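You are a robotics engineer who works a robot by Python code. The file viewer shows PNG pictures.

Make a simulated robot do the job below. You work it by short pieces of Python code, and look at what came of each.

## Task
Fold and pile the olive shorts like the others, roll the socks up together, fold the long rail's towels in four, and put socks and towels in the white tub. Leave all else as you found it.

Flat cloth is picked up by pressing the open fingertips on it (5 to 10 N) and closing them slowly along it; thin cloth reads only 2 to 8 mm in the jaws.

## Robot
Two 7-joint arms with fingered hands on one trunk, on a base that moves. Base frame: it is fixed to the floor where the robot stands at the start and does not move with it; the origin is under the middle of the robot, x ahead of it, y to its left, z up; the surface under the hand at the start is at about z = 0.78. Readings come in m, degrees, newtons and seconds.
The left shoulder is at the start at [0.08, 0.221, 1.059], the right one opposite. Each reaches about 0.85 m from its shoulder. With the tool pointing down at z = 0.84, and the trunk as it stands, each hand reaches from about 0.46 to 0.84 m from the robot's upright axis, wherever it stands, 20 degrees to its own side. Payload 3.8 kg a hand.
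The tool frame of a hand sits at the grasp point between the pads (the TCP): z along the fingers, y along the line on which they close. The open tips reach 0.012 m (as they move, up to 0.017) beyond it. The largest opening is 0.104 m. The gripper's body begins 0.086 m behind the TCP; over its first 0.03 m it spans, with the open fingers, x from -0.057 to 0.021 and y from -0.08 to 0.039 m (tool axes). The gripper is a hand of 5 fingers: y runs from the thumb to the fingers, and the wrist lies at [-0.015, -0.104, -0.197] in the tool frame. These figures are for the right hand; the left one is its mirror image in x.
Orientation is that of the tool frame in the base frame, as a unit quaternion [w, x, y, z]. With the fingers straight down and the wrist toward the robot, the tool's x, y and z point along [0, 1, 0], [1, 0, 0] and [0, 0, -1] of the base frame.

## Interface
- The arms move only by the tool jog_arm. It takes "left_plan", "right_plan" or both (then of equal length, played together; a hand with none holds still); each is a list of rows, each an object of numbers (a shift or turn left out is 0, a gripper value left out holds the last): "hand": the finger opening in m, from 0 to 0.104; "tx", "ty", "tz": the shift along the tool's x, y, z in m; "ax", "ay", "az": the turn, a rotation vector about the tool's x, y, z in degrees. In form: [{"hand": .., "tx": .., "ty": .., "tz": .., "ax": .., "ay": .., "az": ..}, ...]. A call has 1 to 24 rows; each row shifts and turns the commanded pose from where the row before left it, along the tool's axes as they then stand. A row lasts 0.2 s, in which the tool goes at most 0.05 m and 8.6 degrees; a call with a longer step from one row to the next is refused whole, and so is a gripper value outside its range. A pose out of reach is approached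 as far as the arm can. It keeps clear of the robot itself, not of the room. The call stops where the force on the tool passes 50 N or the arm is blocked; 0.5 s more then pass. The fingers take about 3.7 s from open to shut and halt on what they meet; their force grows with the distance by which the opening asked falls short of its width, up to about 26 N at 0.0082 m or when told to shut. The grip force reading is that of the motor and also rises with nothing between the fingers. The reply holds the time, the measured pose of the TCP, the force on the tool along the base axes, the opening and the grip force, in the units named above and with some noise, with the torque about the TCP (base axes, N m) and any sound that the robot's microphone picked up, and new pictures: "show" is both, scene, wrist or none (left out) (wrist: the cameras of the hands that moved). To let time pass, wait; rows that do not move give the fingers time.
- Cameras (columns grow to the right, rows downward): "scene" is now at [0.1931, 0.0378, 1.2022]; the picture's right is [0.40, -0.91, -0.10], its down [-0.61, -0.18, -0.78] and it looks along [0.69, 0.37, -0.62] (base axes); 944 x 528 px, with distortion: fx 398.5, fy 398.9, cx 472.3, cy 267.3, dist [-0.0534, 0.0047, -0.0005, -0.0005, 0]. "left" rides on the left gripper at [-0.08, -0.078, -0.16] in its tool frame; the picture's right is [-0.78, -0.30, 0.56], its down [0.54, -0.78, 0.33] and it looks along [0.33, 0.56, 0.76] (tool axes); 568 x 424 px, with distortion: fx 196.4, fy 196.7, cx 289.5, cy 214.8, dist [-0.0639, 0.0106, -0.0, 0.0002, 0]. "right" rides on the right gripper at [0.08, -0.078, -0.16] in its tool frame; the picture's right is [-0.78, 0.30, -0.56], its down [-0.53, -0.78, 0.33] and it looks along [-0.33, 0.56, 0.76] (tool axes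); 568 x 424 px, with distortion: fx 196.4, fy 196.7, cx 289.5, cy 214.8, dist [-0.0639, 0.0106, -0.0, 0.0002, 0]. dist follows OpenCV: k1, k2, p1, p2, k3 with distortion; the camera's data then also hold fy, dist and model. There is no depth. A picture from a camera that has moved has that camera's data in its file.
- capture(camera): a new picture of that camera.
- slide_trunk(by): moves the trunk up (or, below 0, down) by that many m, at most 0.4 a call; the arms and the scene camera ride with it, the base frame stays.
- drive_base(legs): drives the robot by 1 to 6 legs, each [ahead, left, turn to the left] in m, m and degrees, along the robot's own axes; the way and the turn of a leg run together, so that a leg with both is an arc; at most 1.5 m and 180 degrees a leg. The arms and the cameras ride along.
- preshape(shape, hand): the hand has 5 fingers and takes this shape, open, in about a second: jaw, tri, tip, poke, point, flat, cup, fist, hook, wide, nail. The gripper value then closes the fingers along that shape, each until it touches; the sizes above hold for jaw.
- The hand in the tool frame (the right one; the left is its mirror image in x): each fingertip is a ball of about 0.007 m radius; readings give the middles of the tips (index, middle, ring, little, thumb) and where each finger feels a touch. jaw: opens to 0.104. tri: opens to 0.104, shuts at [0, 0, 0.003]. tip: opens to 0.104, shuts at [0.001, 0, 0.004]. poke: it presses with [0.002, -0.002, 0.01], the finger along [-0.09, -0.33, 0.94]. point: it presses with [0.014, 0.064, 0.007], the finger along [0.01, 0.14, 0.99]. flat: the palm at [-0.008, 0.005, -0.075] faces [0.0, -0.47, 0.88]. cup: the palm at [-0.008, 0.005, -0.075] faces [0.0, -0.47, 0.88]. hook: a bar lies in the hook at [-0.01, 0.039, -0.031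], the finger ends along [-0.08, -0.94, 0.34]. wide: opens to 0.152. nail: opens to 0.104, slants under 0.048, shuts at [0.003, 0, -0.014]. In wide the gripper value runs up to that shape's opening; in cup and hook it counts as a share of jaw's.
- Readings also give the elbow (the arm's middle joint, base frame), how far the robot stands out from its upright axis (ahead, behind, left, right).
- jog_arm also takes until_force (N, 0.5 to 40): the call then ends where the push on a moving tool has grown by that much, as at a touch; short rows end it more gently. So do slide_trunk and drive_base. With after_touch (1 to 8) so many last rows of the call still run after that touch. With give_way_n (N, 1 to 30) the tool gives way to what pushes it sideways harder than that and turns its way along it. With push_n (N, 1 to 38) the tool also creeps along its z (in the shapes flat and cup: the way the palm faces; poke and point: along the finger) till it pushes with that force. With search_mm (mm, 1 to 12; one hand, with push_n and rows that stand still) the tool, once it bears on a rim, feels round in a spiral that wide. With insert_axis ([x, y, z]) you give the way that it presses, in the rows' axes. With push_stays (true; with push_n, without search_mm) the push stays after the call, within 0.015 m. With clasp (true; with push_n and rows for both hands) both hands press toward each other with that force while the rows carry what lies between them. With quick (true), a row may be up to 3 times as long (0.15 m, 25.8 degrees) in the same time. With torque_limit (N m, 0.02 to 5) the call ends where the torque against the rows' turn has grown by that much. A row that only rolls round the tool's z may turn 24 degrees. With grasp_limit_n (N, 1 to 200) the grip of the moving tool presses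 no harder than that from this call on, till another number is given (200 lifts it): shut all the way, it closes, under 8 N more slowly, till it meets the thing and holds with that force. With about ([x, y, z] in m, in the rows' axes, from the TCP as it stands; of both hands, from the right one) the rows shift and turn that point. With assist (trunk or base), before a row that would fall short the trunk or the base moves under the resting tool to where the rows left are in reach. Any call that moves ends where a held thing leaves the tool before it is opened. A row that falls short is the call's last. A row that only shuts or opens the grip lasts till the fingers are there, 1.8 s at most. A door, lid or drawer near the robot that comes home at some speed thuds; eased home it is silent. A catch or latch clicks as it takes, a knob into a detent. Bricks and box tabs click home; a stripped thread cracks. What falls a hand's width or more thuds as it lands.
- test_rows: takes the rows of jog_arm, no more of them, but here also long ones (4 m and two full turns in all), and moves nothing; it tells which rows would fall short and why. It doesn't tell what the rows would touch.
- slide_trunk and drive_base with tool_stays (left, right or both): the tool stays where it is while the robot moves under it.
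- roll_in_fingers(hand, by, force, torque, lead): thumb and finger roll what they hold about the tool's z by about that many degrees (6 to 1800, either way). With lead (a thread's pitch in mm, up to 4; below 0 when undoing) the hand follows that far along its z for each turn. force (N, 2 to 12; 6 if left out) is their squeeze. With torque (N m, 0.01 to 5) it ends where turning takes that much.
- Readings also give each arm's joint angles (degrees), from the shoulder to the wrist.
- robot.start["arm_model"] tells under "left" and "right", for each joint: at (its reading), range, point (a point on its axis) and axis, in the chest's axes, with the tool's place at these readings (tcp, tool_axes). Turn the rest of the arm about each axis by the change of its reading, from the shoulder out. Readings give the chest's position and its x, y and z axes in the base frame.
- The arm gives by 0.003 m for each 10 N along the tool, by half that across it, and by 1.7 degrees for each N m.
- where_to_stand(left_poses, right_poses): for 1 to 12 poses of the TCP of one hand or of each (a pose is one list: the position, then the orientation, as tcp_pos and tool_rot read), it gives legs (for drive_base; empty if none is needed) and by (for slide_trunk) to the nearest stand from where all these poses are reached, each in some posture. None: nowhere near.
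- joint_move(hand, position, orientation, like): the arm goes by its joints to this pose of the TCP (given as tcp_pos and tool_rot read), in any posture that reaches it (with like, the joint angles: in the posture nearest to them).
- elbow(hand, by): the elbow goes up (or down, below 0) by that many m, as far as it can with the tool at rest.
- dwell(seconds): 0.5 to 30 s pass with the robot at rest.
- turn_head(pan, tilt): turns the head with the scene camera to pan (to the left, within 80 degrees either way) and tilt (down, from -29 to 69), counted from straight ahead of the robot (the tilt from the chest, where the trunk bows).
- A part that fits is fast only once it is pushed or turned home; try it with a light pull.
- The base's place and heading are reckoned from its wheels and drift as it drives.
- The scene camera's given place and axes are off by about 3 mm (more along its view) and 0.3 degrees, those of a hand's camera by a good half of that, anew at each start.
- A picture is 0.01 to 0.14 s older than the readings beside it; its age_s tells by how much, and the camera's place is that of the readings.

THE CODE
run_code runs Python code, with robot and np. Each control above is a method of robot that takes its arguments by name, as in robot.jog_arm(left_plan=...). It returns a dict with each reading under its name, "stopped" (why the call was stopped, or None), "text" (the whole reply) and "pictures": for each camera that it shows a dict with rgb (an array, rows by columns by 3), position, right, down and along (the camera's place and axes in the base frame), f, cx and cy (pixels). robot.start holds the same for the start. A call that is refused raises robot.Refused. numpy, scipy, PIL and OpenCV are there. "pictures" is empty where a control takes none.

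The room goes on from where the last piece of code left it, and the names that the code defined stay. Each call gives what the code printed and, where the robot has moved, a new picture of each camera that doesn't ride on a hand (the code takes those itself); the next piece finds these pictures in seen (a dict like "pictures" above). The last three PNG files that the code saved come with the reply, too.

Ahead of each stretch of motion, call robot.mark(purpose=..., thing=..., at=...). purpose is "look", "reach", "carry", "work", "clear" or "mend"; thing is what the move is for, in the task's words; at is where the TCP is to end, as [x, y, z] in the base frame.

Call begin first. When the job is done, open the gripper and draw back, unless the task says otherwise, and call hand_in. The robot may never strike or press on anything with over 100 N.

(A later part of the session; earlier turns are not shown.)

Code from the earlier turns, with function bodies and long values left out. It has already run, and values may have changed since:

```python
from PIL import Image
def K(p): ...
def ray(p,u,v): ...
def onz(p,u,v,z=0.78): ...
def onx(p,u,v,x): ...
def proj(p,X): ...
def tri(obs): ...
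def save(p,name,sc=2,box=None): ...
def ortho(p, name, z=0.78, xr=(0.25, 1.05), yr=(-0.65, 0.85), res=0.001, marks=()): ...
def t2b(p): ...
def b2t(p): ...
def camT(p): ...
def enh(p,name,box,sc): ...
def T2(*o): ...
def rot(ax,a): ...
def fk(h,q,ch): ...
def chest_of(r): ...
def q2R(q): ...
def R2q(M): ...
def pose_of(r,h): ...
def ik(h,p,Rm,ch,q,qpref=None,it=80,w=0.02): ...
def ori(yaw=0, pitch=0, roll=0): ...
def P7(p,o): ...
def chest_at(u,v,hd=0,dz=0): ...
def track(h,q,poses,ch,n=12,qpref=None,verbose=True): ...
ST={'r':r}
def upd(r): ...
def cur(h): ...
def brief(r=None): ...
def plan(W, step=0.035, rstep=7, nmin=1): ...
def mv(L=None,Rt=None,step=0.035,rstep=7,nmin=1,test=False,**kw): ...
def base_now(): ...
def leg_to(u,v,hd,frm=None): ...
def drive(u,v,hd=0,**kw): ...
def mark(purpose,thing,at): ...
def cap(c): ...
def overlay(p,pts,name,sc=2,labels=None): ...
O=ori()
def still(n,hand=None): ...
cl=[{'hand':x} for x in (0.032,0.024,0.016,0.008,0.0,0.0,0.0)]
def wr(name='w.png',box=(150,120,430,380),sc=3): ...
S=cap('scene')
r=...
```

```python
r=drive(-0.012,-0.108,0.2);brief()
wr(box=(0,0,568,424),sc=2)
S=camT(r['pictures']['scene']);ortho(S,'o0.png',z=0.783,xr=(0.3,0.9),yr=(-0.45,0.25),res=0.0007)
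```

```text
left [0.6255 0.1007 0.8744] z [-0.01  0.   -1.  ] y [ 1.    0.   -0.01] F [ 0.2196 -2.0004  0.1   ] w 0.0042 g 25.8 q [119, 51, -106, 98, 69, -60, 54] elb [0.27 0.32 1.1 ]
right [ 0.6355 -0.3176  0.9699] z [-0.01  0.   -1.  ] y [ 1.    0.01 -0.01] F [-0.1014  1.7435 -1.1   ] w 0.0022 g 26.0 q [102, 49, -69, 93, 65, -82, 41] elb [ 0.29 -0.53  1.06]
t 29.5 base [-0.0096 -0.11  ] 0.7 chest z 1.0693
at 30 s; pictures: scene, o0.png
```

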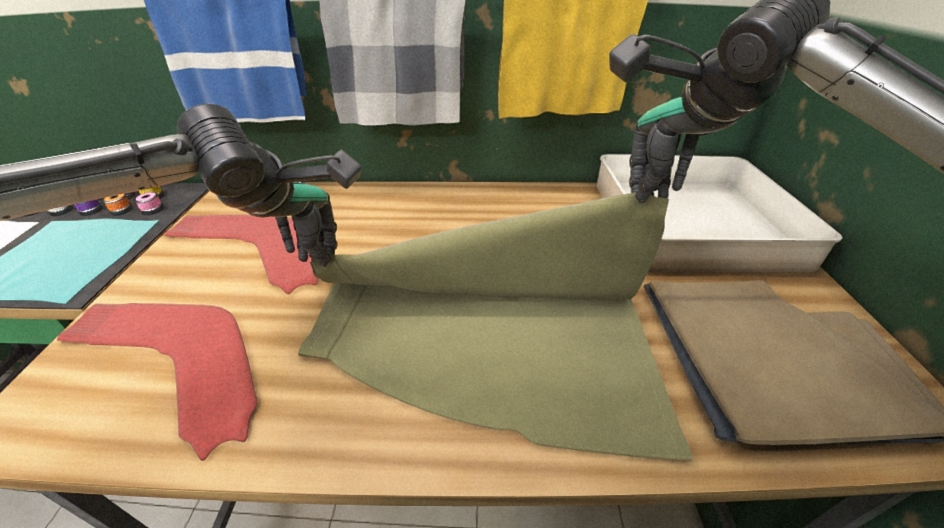

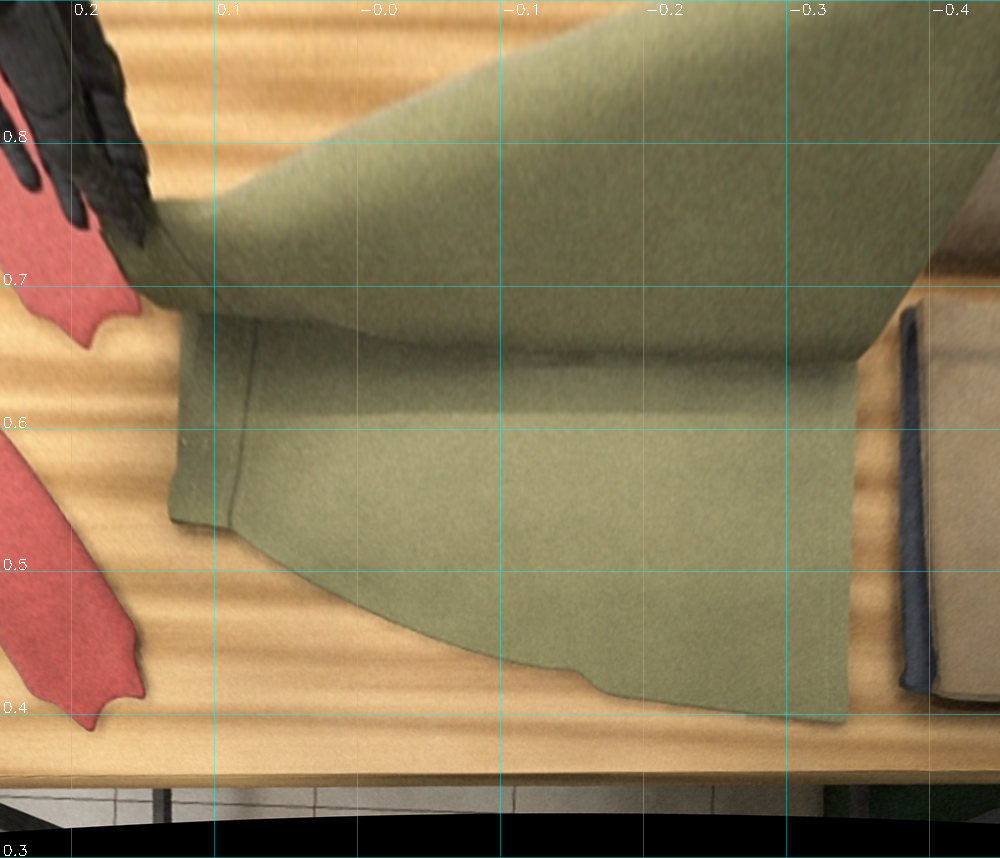

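```python
wr(box=(0,0,568,424),sc=2)
```

```text
at 30 s; pictures: none, as the robot has not moved
```

```python
save(ST['left'],'l.png');save(ST['right'],'r.png')
```

```text
at 30 s; pictures: l.png, r.png
```

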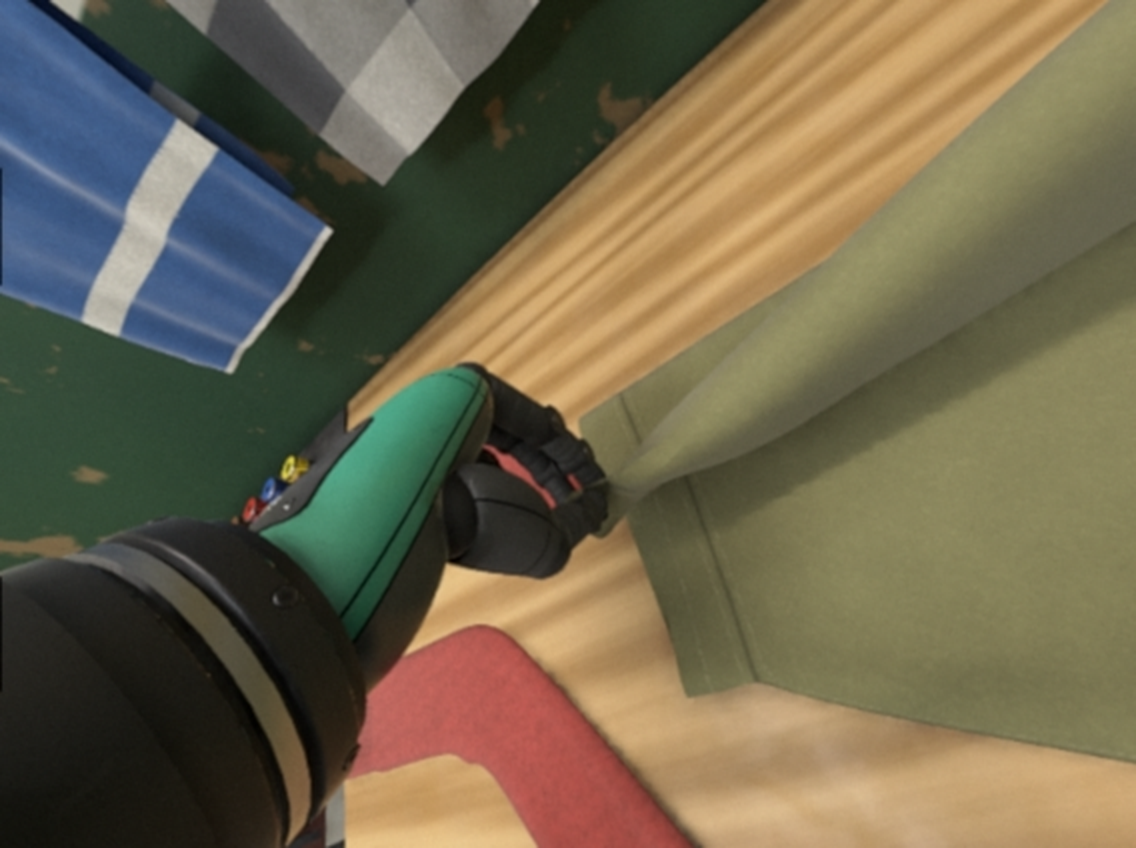

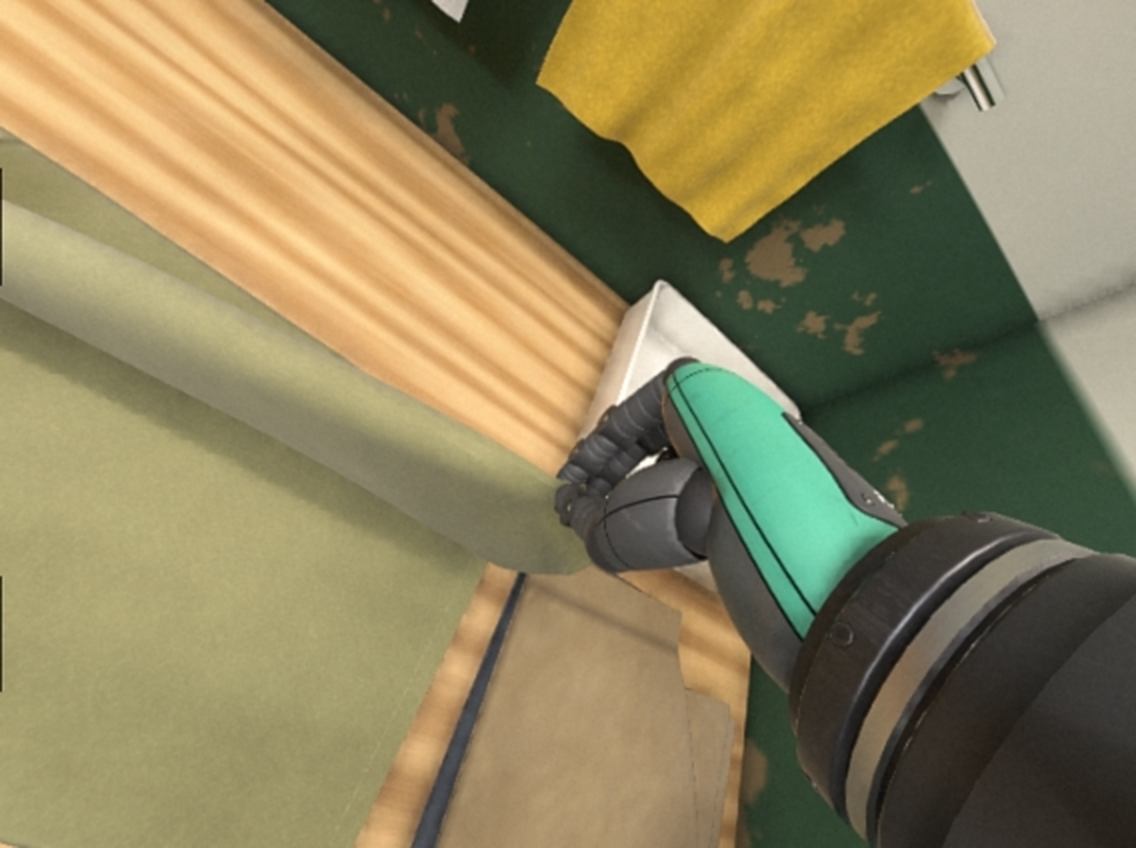

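```python
Lw=[([0.612,0.10,0.86],ori(0,12)),([0.594,0.10,0.825],ori(0,25))]
Rw=[([0.54,-0.31,0.915],ori(0,12)),([0.465,-0.305,0.83],ori(0,25))]
t=mv(Lw,Rw,step=0.02,test=True)
if 'every row' in t['text']:
    r=mv(Lw,Rw,step=0.02);brief()
    save(cap('left'),'l.png');save(cap('right'),'r.png')
```

```text
12 rows; right hand would fall short: row 11, 12 (row 11: joint 4 at its end (1 is at the shoulder); short by 0.016 m and 2.0 degrees; the last pose is in reach with the trunk moved by 0.05 m; with assist the robot looks for a place from which the rows are in reach)
left fingertips at the last pose, as now bent (base frame): [[0.537, 0.297, 0.826], [0.528, 0.313, 0.826], [0.516, 0.326, 0.827], [0.507, 0.34, 0.839], [0.521, 0.296, 0.825]]
right fingertips at the last pose, as now bent (base frame): [[0.554, -0.117, 0.831], [0.555, -0.133, 0.83], [0.554, -0.15, 0.831], [0.557, -0.165, 0.844], [0.542, -0.124, 0.831]]
at 30 s; pictures: scene
```

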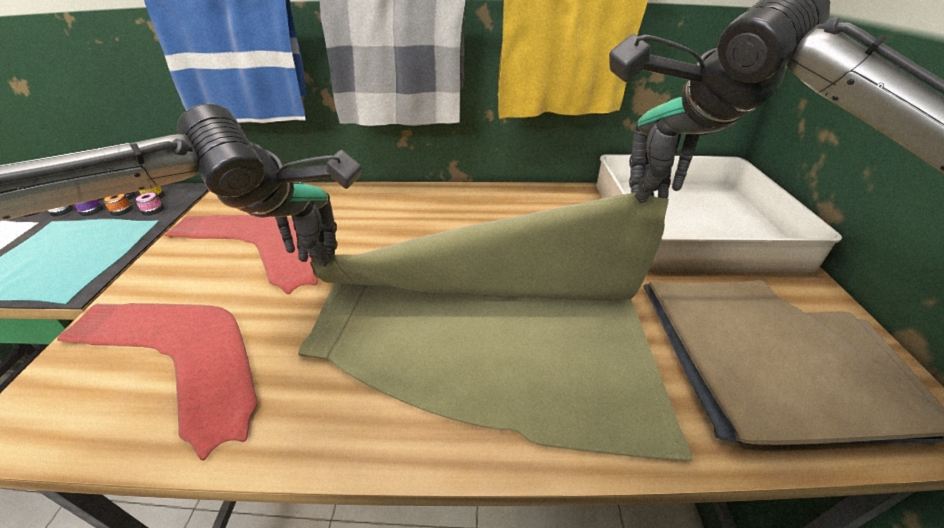

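```python
r=upd(robot.slide_trunk(by=0.10,tool_stays='both'));brief();print(r['chest position'],r['chest axes'])
t=mv(Lw,Rw,step=0.02,test=True)
if 'every row' in t['text']:
    r=mv(Lw,Rw,step=0.02);brief()
    save(cap('left'),'l.png');save(cap('right'),'r.png')
```

```text
left [0.6245 0.1001 0.8739] z [-0.01  0.   -1.  ] y [ 1.    0.   -0.01] F [-0.2043 -1.4171  0.2   ] w 0.0042 g 26.0 q [101, 42, -113, 85, 63, -46, 58] elb [0.27 0.29 1.18]
right [ 0.6347 -0.3171  0.9691] z [-0.01  0.   -1.  ] y [ 1.    0.01 -0.01] F [ 0.0412  1.2642 -0.8   ] w 0.0022 g 25.7 q [87, 46, -77, 86, 59, -67, 42] elb [ 0.26 -0.52  1.14]
t 32.0 base [-0.0096 -0.11  ] 0.7 chest z 1.1767
[0.034, -0.103, 1.1767] [[0.9286, 0.3531, -0.1144], [-0.3554, 0.9347, 0.0], [0.1069, 0.0406, 0.9934]]
12 rows; every row is in reach
left fingertips at the last pose, as now bent (base frame): [[0.537, 0.298, 0.826], [0.529, 0.314, 0.827], [0.517, 0.327, 0.828], [0.508, 0.341, 0.839], [0.522, 0.297, 0.825]]
right fingertips at the last pose, as now bent (base frame): [[0.554, -0.117, 0.832], [0.556, -0.133, 0.831], [0.554, -0.15, 0.832], [0.557, -0.165, 0.844], [0.542, -0.124, 0.832]]
left [0.5944 0.1006 0.826 ] z [ 0.42  0.   -0.91] y [0.91 0.   0.42] F [-0.212   0.2917 -0.3   ] w 0.0006 g 26.2 q [84, 53, -110, 102, -2, -47, 103] elb [0.22 0.33 1.12]
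right [ 0.4654 -0.3047  0.8311] z [ 0.42  0.   -0.91] y [ 0.91 -0.    0.42] F [ 0.5589  0.6462 -0.7   ] w 0.0022 g 26.4 q [56, 69, -88, 129, -13, -61, 96] elb [ 0.14 -0.59  1.09]
t 35.1 base [-0.0096 -0.11  ] 0.7 chest z 1.1765
at 36 s; pictures: scene, l.png, r.png
```

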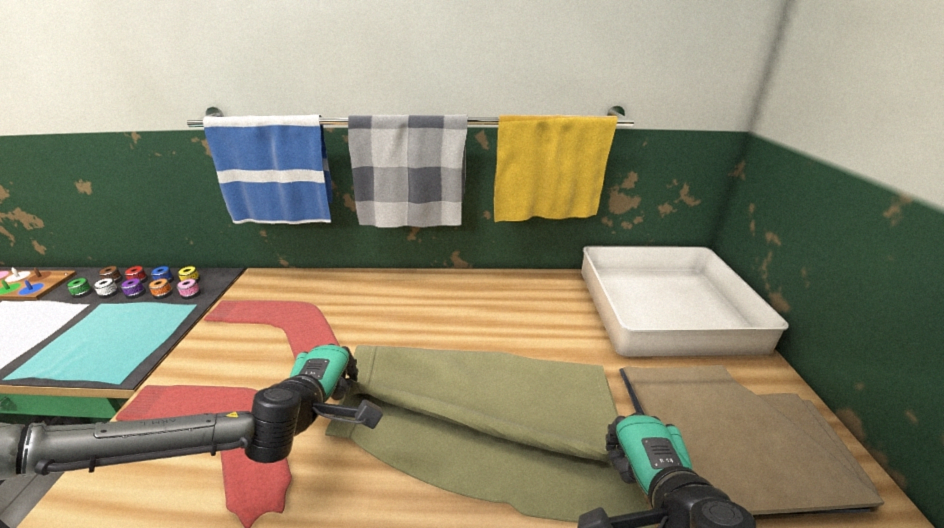

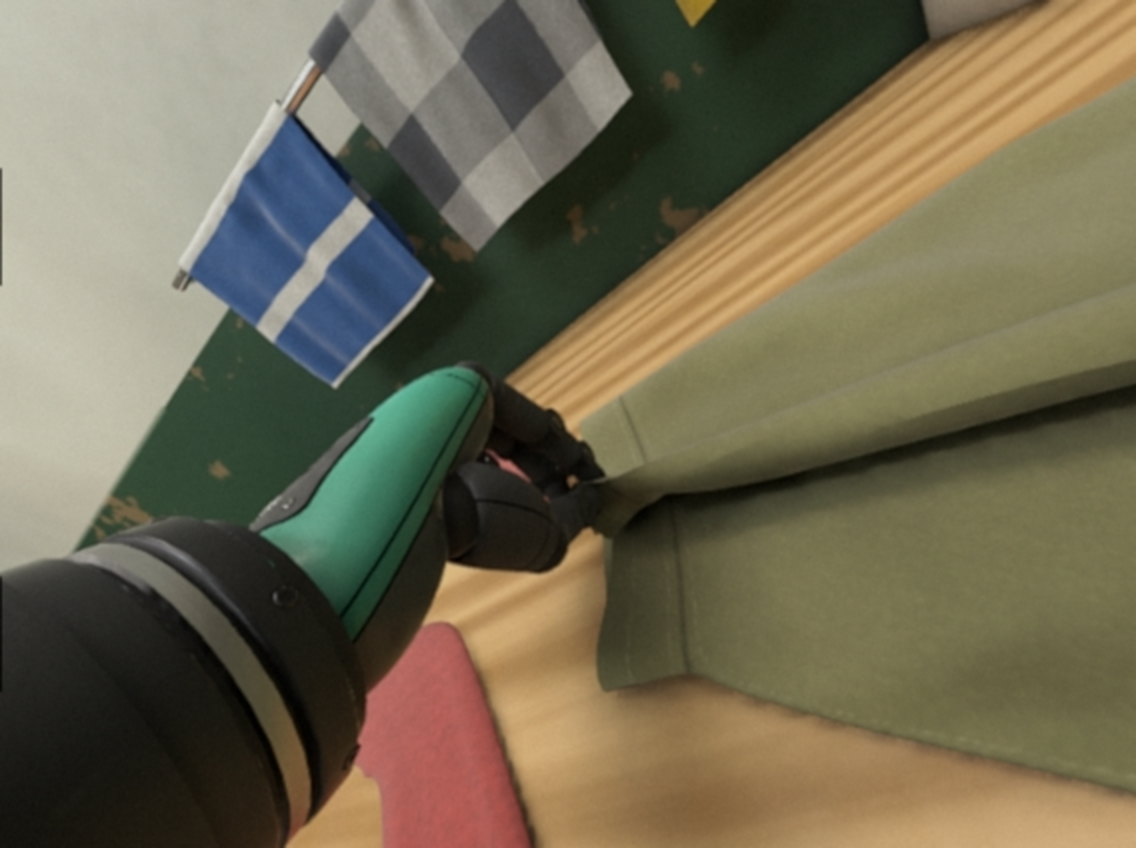

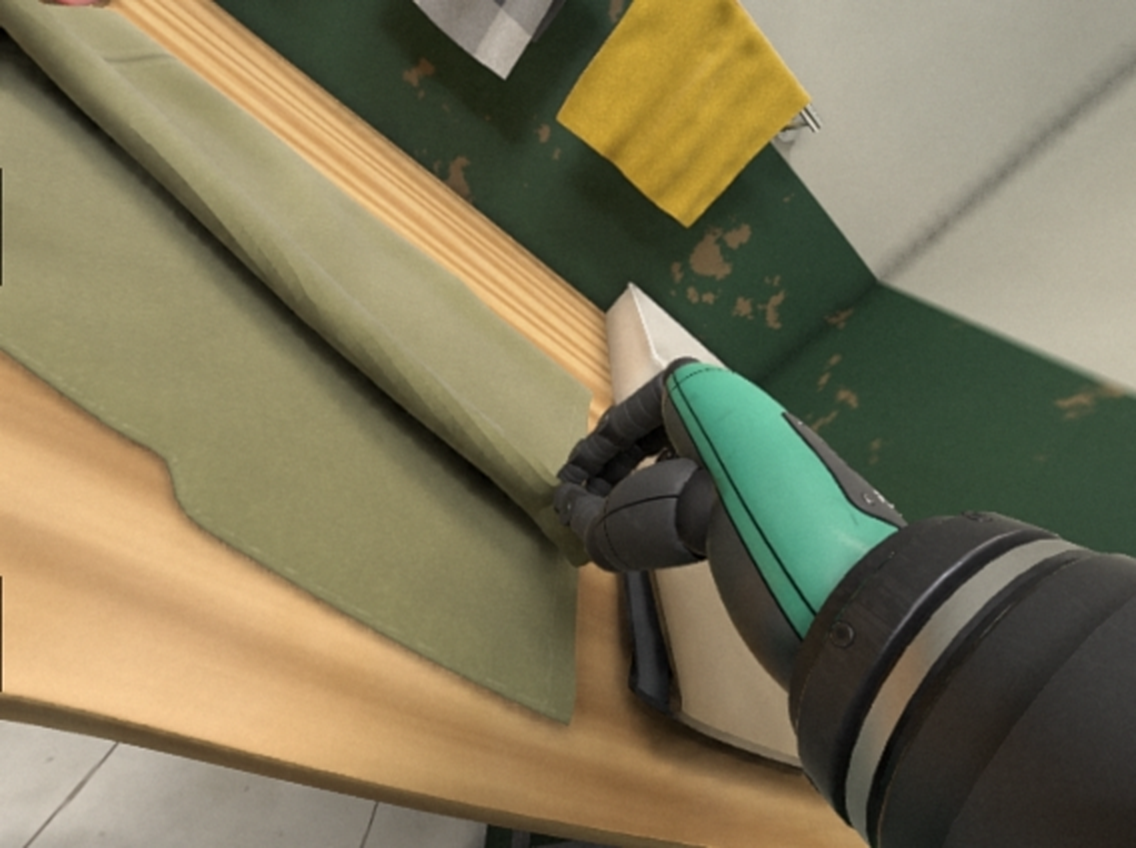

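```python
r=upd(robot.turn_head(pan=0,tilt=42));S=camT(r['pictures']['scene'])
ortho(S,'o0.png',z=0.79,xr=(0.3,0.9),yr=(-0.45,0.25),res=0.0007)
save(S,'s.png',3,(250,130,750,420))
```

```text
at 37 s; pictures: scene, o0.png, s.png
```

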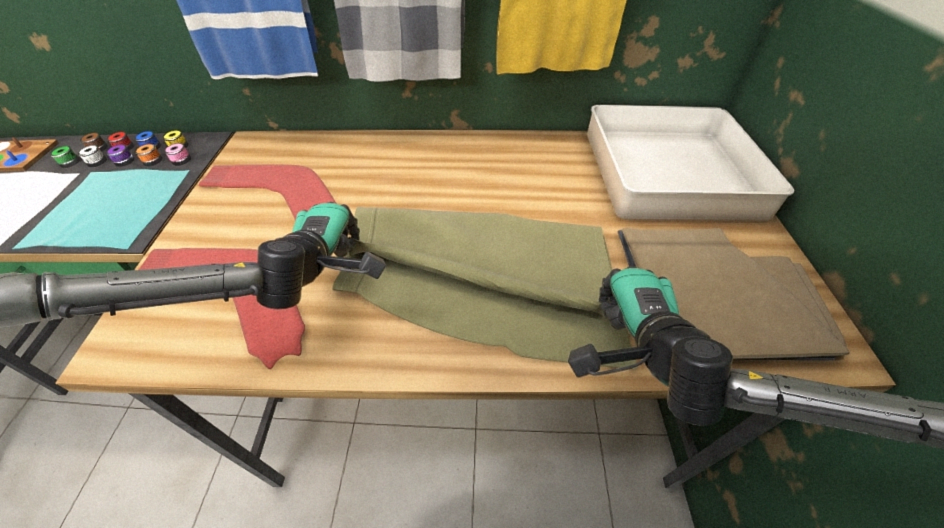

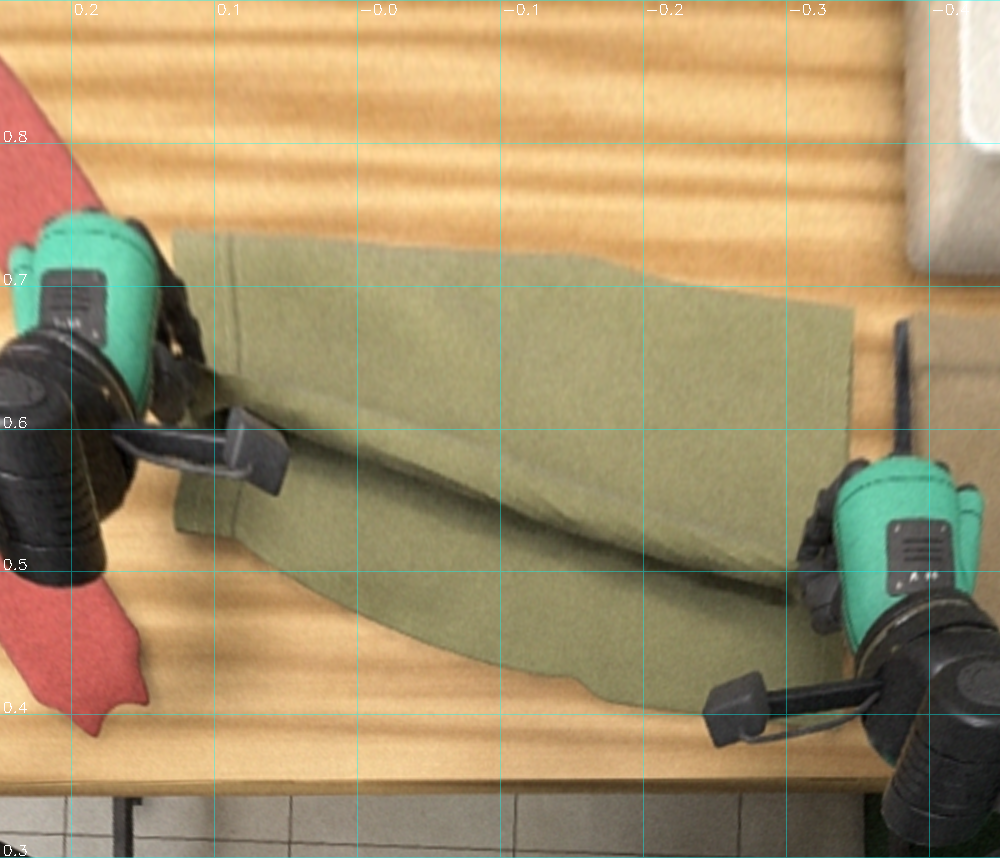

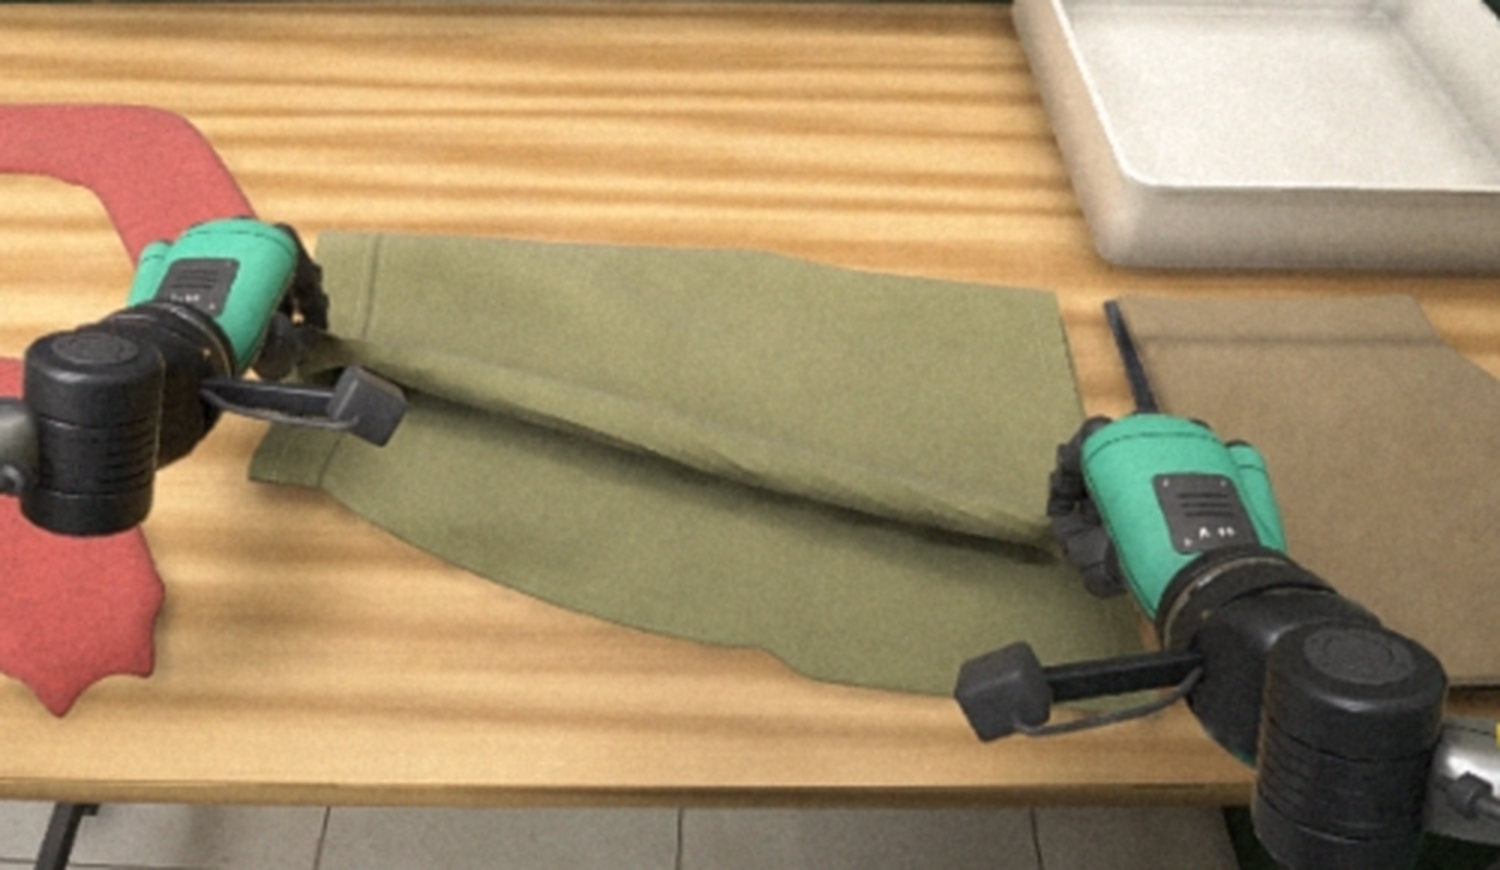

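```python
O25=ori(0,25)
r=mv([([0.580,0.102,0.818],O25)],[([0.453,-0.305,0.82],O25)],step=0.01)
mark('clear','olive shorts',[0.43,-0.305,0.90])
r=upd(robot.jog_arm(left_plan=still(3,0.045),right_plan=still(3,0.045)))
wr('w.png',box=(100,60,500,420),sc=2)
brief()
```

```text
left [0.5797 0.1013 0.8177] z [ 0.42 -0.   -0.91] y [ 0.91 -0.01  0.42] F [-0.1323  0.7953 -0.3   ] w 0.0445 g 0.0 q [82, 54, -110, 104, -4, -48, 104] elb [0.22 0.34 1.12]
right [ 0.4523 -0.3056  0.8198] z [ 0.42 -0.   -0.91] y [0.91 0.   0.42] F [-0.3508 -0.0835 -0.3   ] w 0.0451 g 0.1 q [54, 69, -89, 129, -16, -62, 98] elb [ 0.14 -0.59  1.08]
t 39.2 base [-0.0096 -0.11  ] 0.7 chest z 1.1765
at 39 s; pictures: scene, w.png
```

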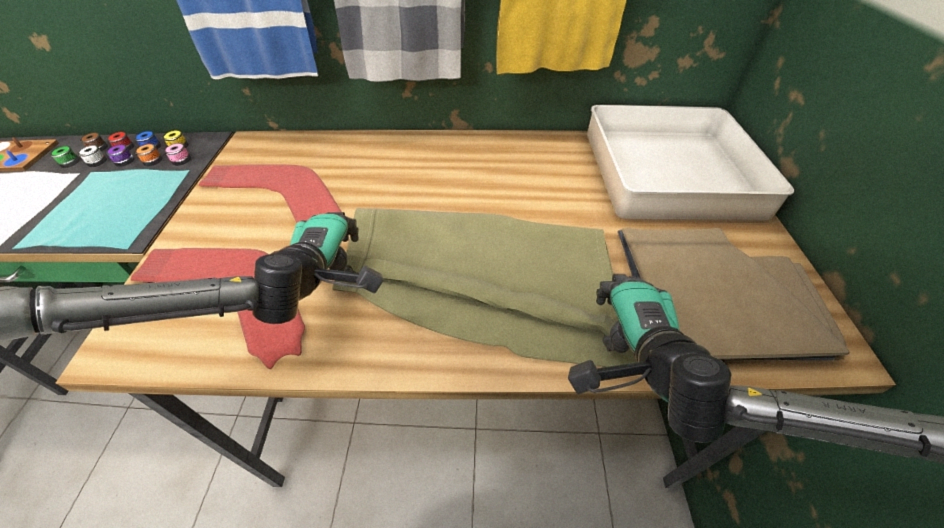

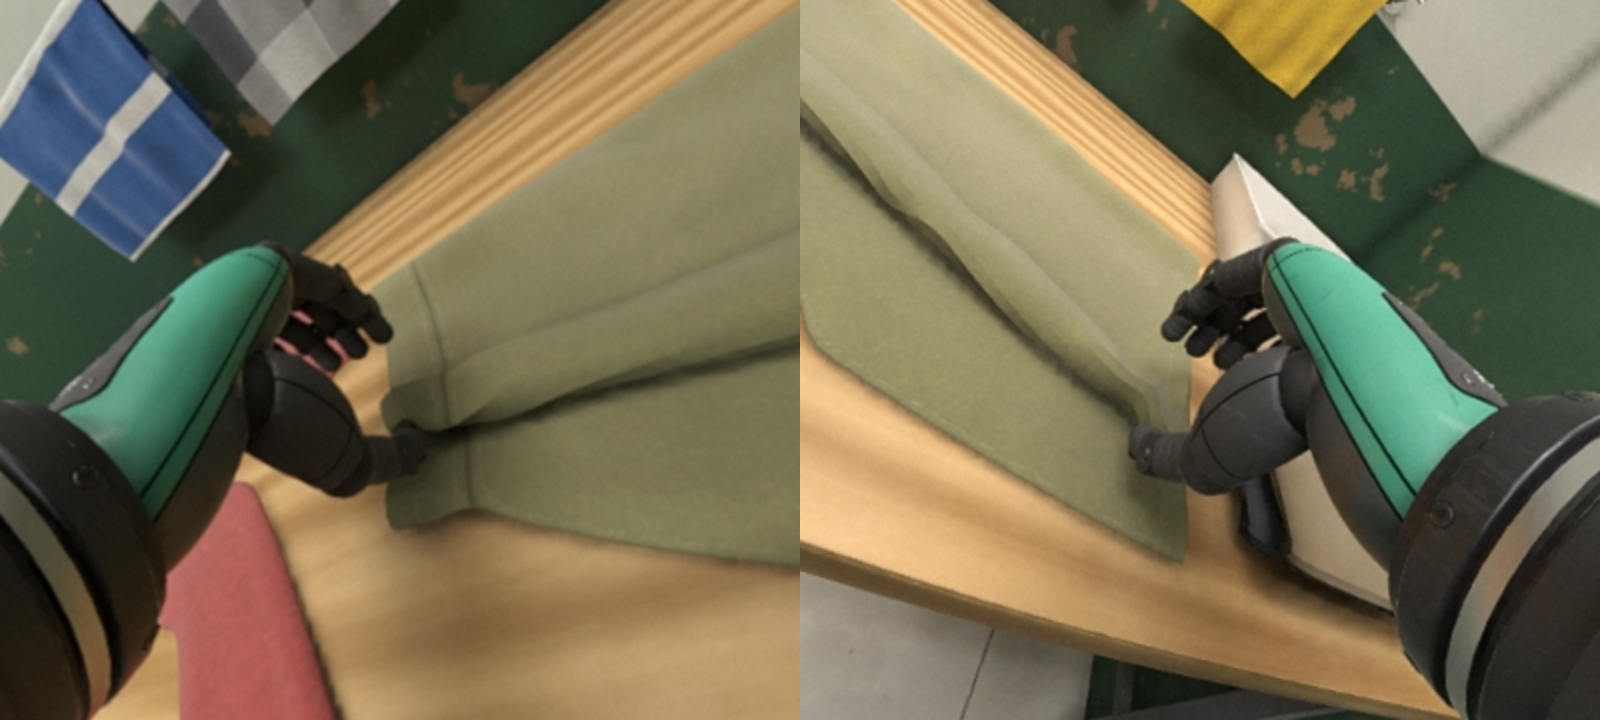

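```python
def avgcap(c,n=4):
    ps=[cap(c) for _ in range(n)];p=dict(ps[0]);p['rgb']=np.mean([q['rgb'] for q in ps],0).round().astype(np.uint8);return p
def enh(p,name,box,sc,lo=1,hi=99):
    im=np.array(Image.fromarray(p['rgb']).crop(box)).astype(float)
    a,b=np.percentile(im,lo),np.percentile(im,hi)
    im=np.clip((im-a)/(b-a)*255,0,255).astype(np.uint8)
    Image.fromarray(im).resize((int(im.shape[1]*sc),int(im.shape[0]*sc)),Image.BICUBIC).save(name)
S=avgcap('scene');Lc=avgcap('left');Rc_=avgcap('right')
enh(S,'s.png',(320,190,640,380),5);enh(Lc,'l.png',(270,110,568,370),4.5);enh(Rc_,'r.png',(0,0,330,360),3.3)
```

```text
at 39 s; pictures: s.png, l.png, r.png
```

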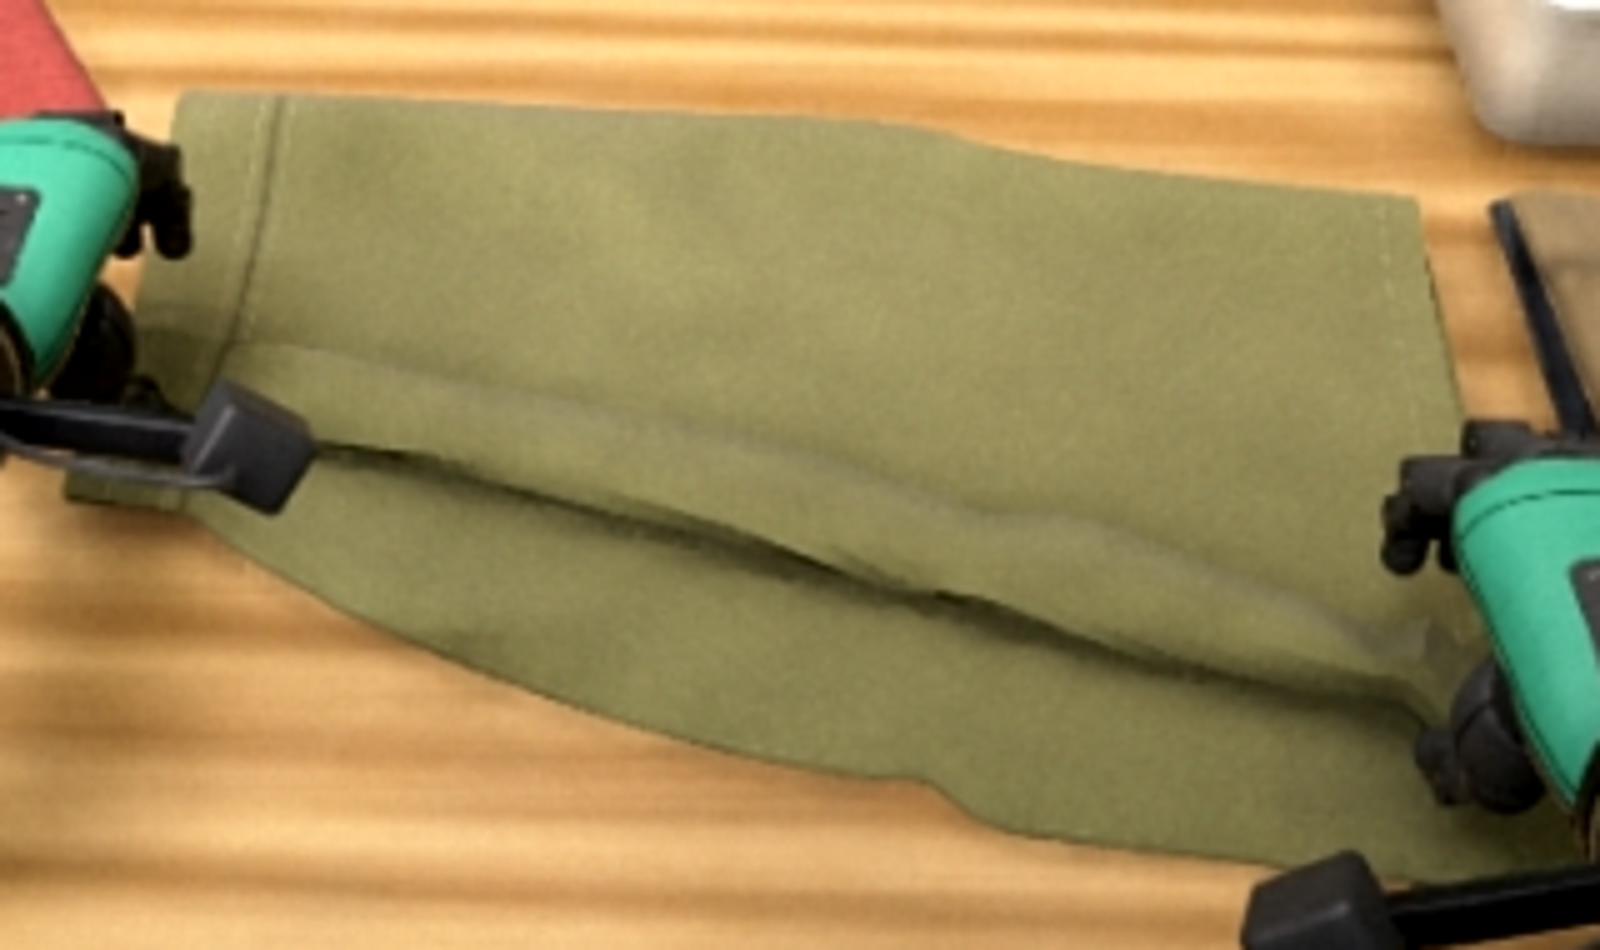

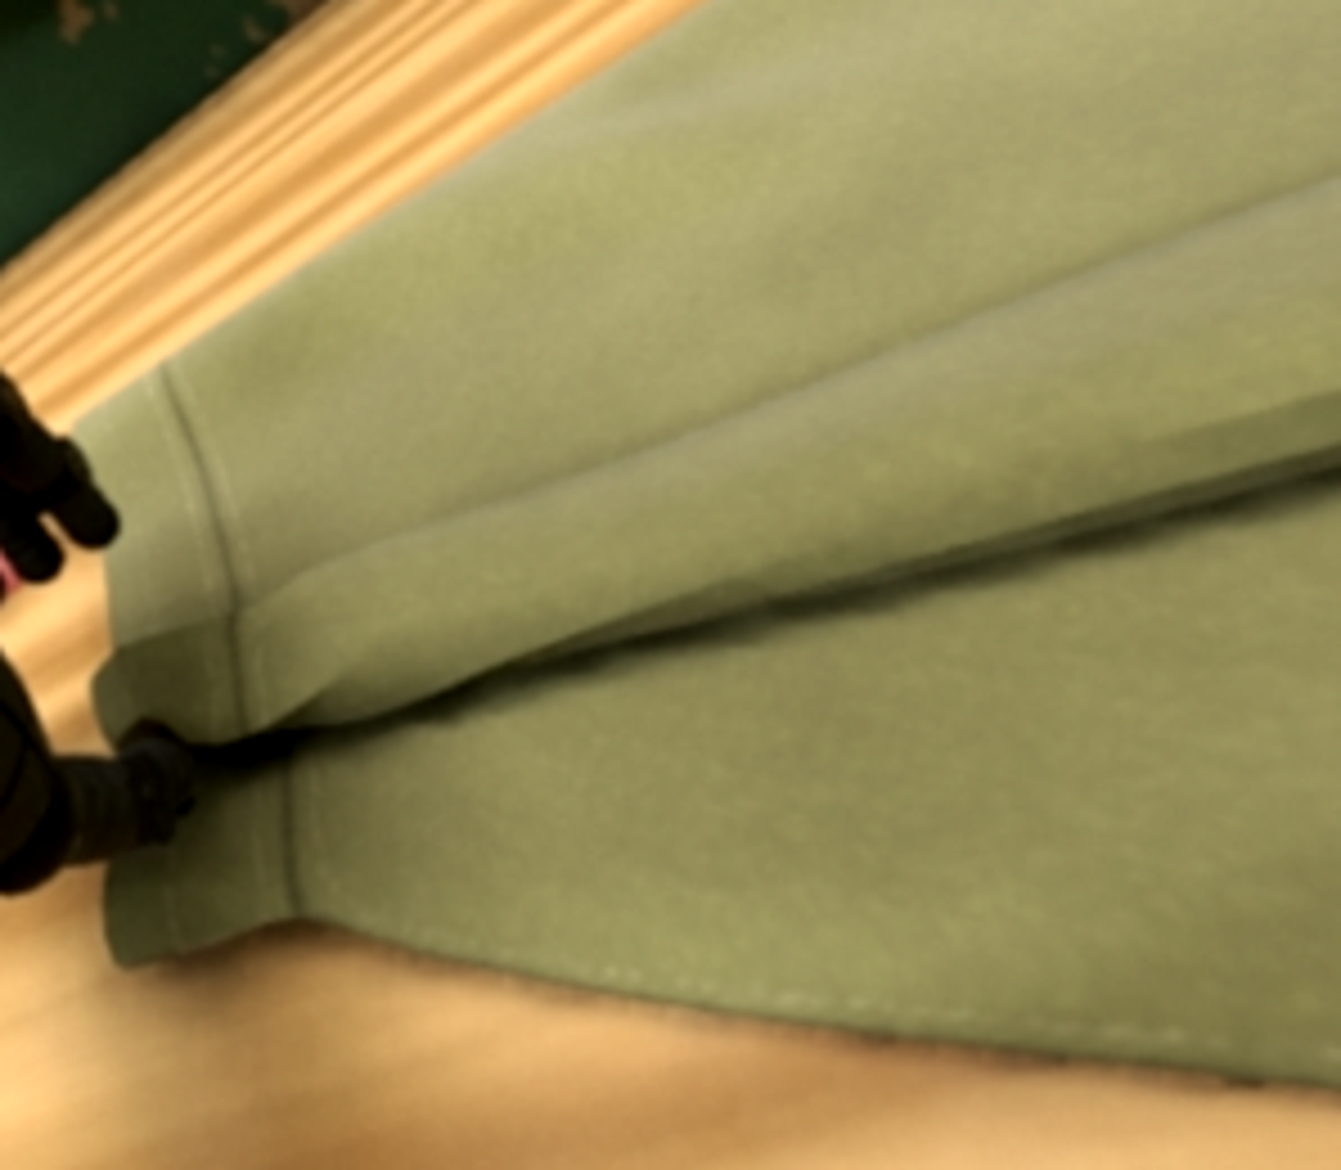

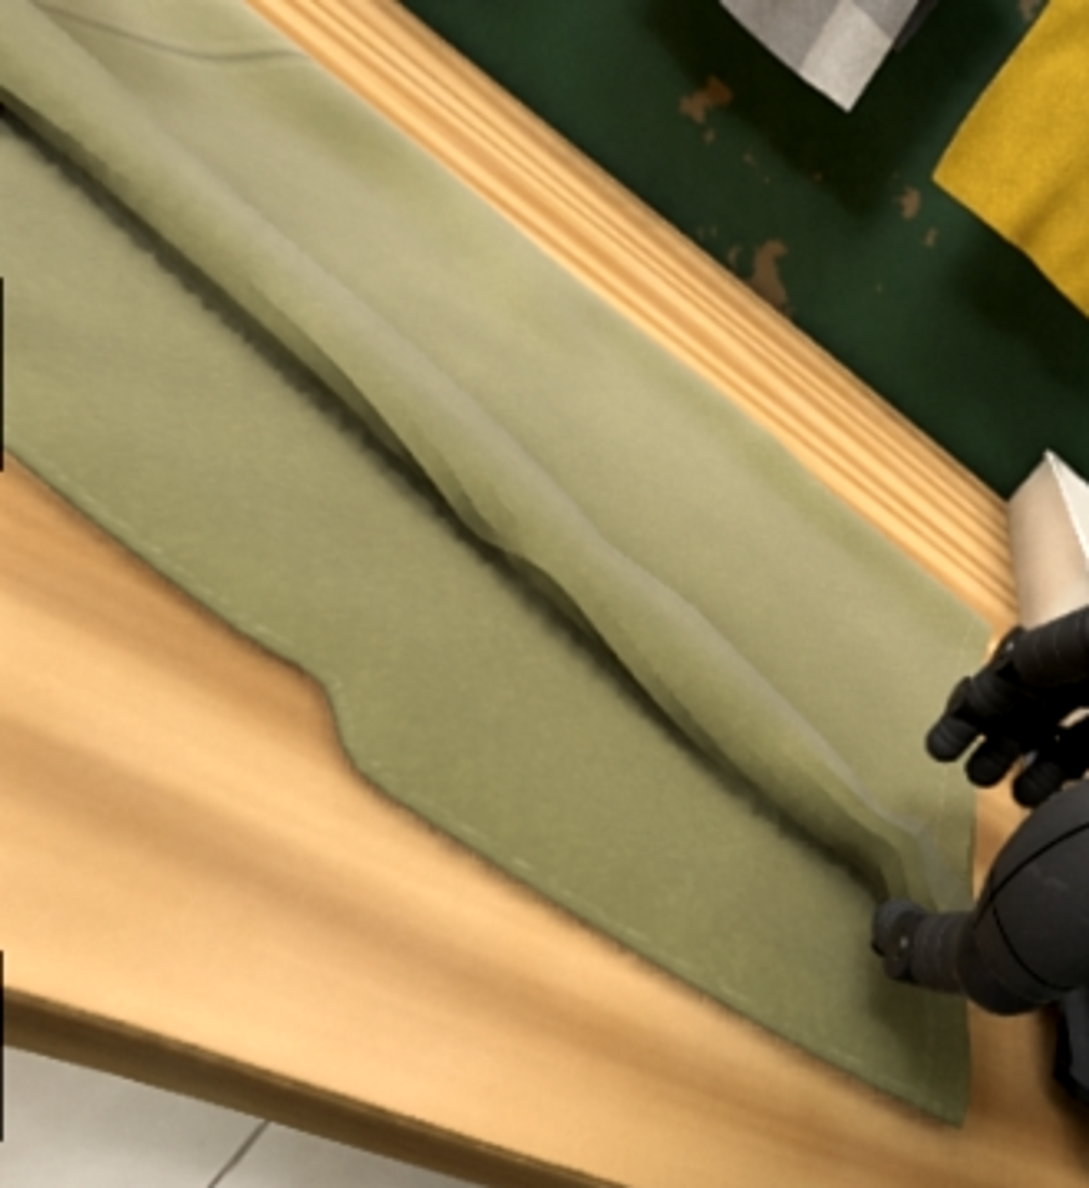

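```python
for px in[(450,370),(700,420),(1000,510),(1150,545),(1300,610)]: print(onz(S,320+px[0]/5,190+px[1]/5,0.805))
Lw=[([0.60,0.08,0.86],ori(0,15),0.01),([0.645,0.0,0.84],O,0.01),([0.645,0.0,0.804],O)]
Rw=[([0.48,-0.29,0.86],ori(0,15),0.01),([0.57,-0.225,0.84],O,0.01),([0.57,-0.225,0.804],O)]
Ls=[([0.47,0.0,0.804],O)];Rs=[([0.39,-0.225,0.804],O)]
t=mv(Lw+Ls,Rw+Rs,test=True)
if 'every row' in t['text']:
    mark('mend','olive shorts, curled edge',[0.39,-0.225,0.804])
    r=mv(Lw,Rw,step=0.025);brief()
    save(cap('left'),'l.png');save(cap('right'),'r.png')
```

```text
[0.5725 0.0013 0.805 ]
[ 0.5511 -0.0835  0.805 ]
[ 0.5144 -0.1797  0.805 ]
[ 0.5008 -0.2258  0.805 ]
[ 0.4763 -0.2688  0.805 ]
14 rows; every row is in reach
left fingertips at the last pose, as now bent (base frame): [[0.471, 0.168, 0.8], [0.465, 0.184, 0.8], [0.46, 0.2, 0.804], [0.457, 0.214, 0.816], [0.412, 0.152, 0.801]]
right fingertips at the last pose, as now bent (base frame): [[0.47, -0.06, 0.799], [0.476, -0.076, 0.799], [0.482, -0.092, 0.803], [0.489, -0.104, 0.815], [0.415, -0.087, 0.8]]
left [0.6463 0.0008 0.8045] z [-0.  0. -1.] y [ 1.  0. -0.] F [ 0.0938 -0.0347  0.3   ] w 0.0098 g 0.0 q [90, 24, -110, 69, 56, -45, 67] elb [0.31 0.21 1.13]
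right [ 0.571  -0.2255  0.8034] z [-0.  0. -1.] y [ 1. -0. -0.] F [-0.1041 -0.2814 -0.1   ] w 0.0104 g 0.1 q [71, 40, -85, 93, 35, -62, 67] elb [ 0.26 -0.49  1.07]
t 41.7 base [-0.0096 -0.11  ] 0.7 chest z 1.176
at 42 s; pictures: scene, l.png, r.png
```

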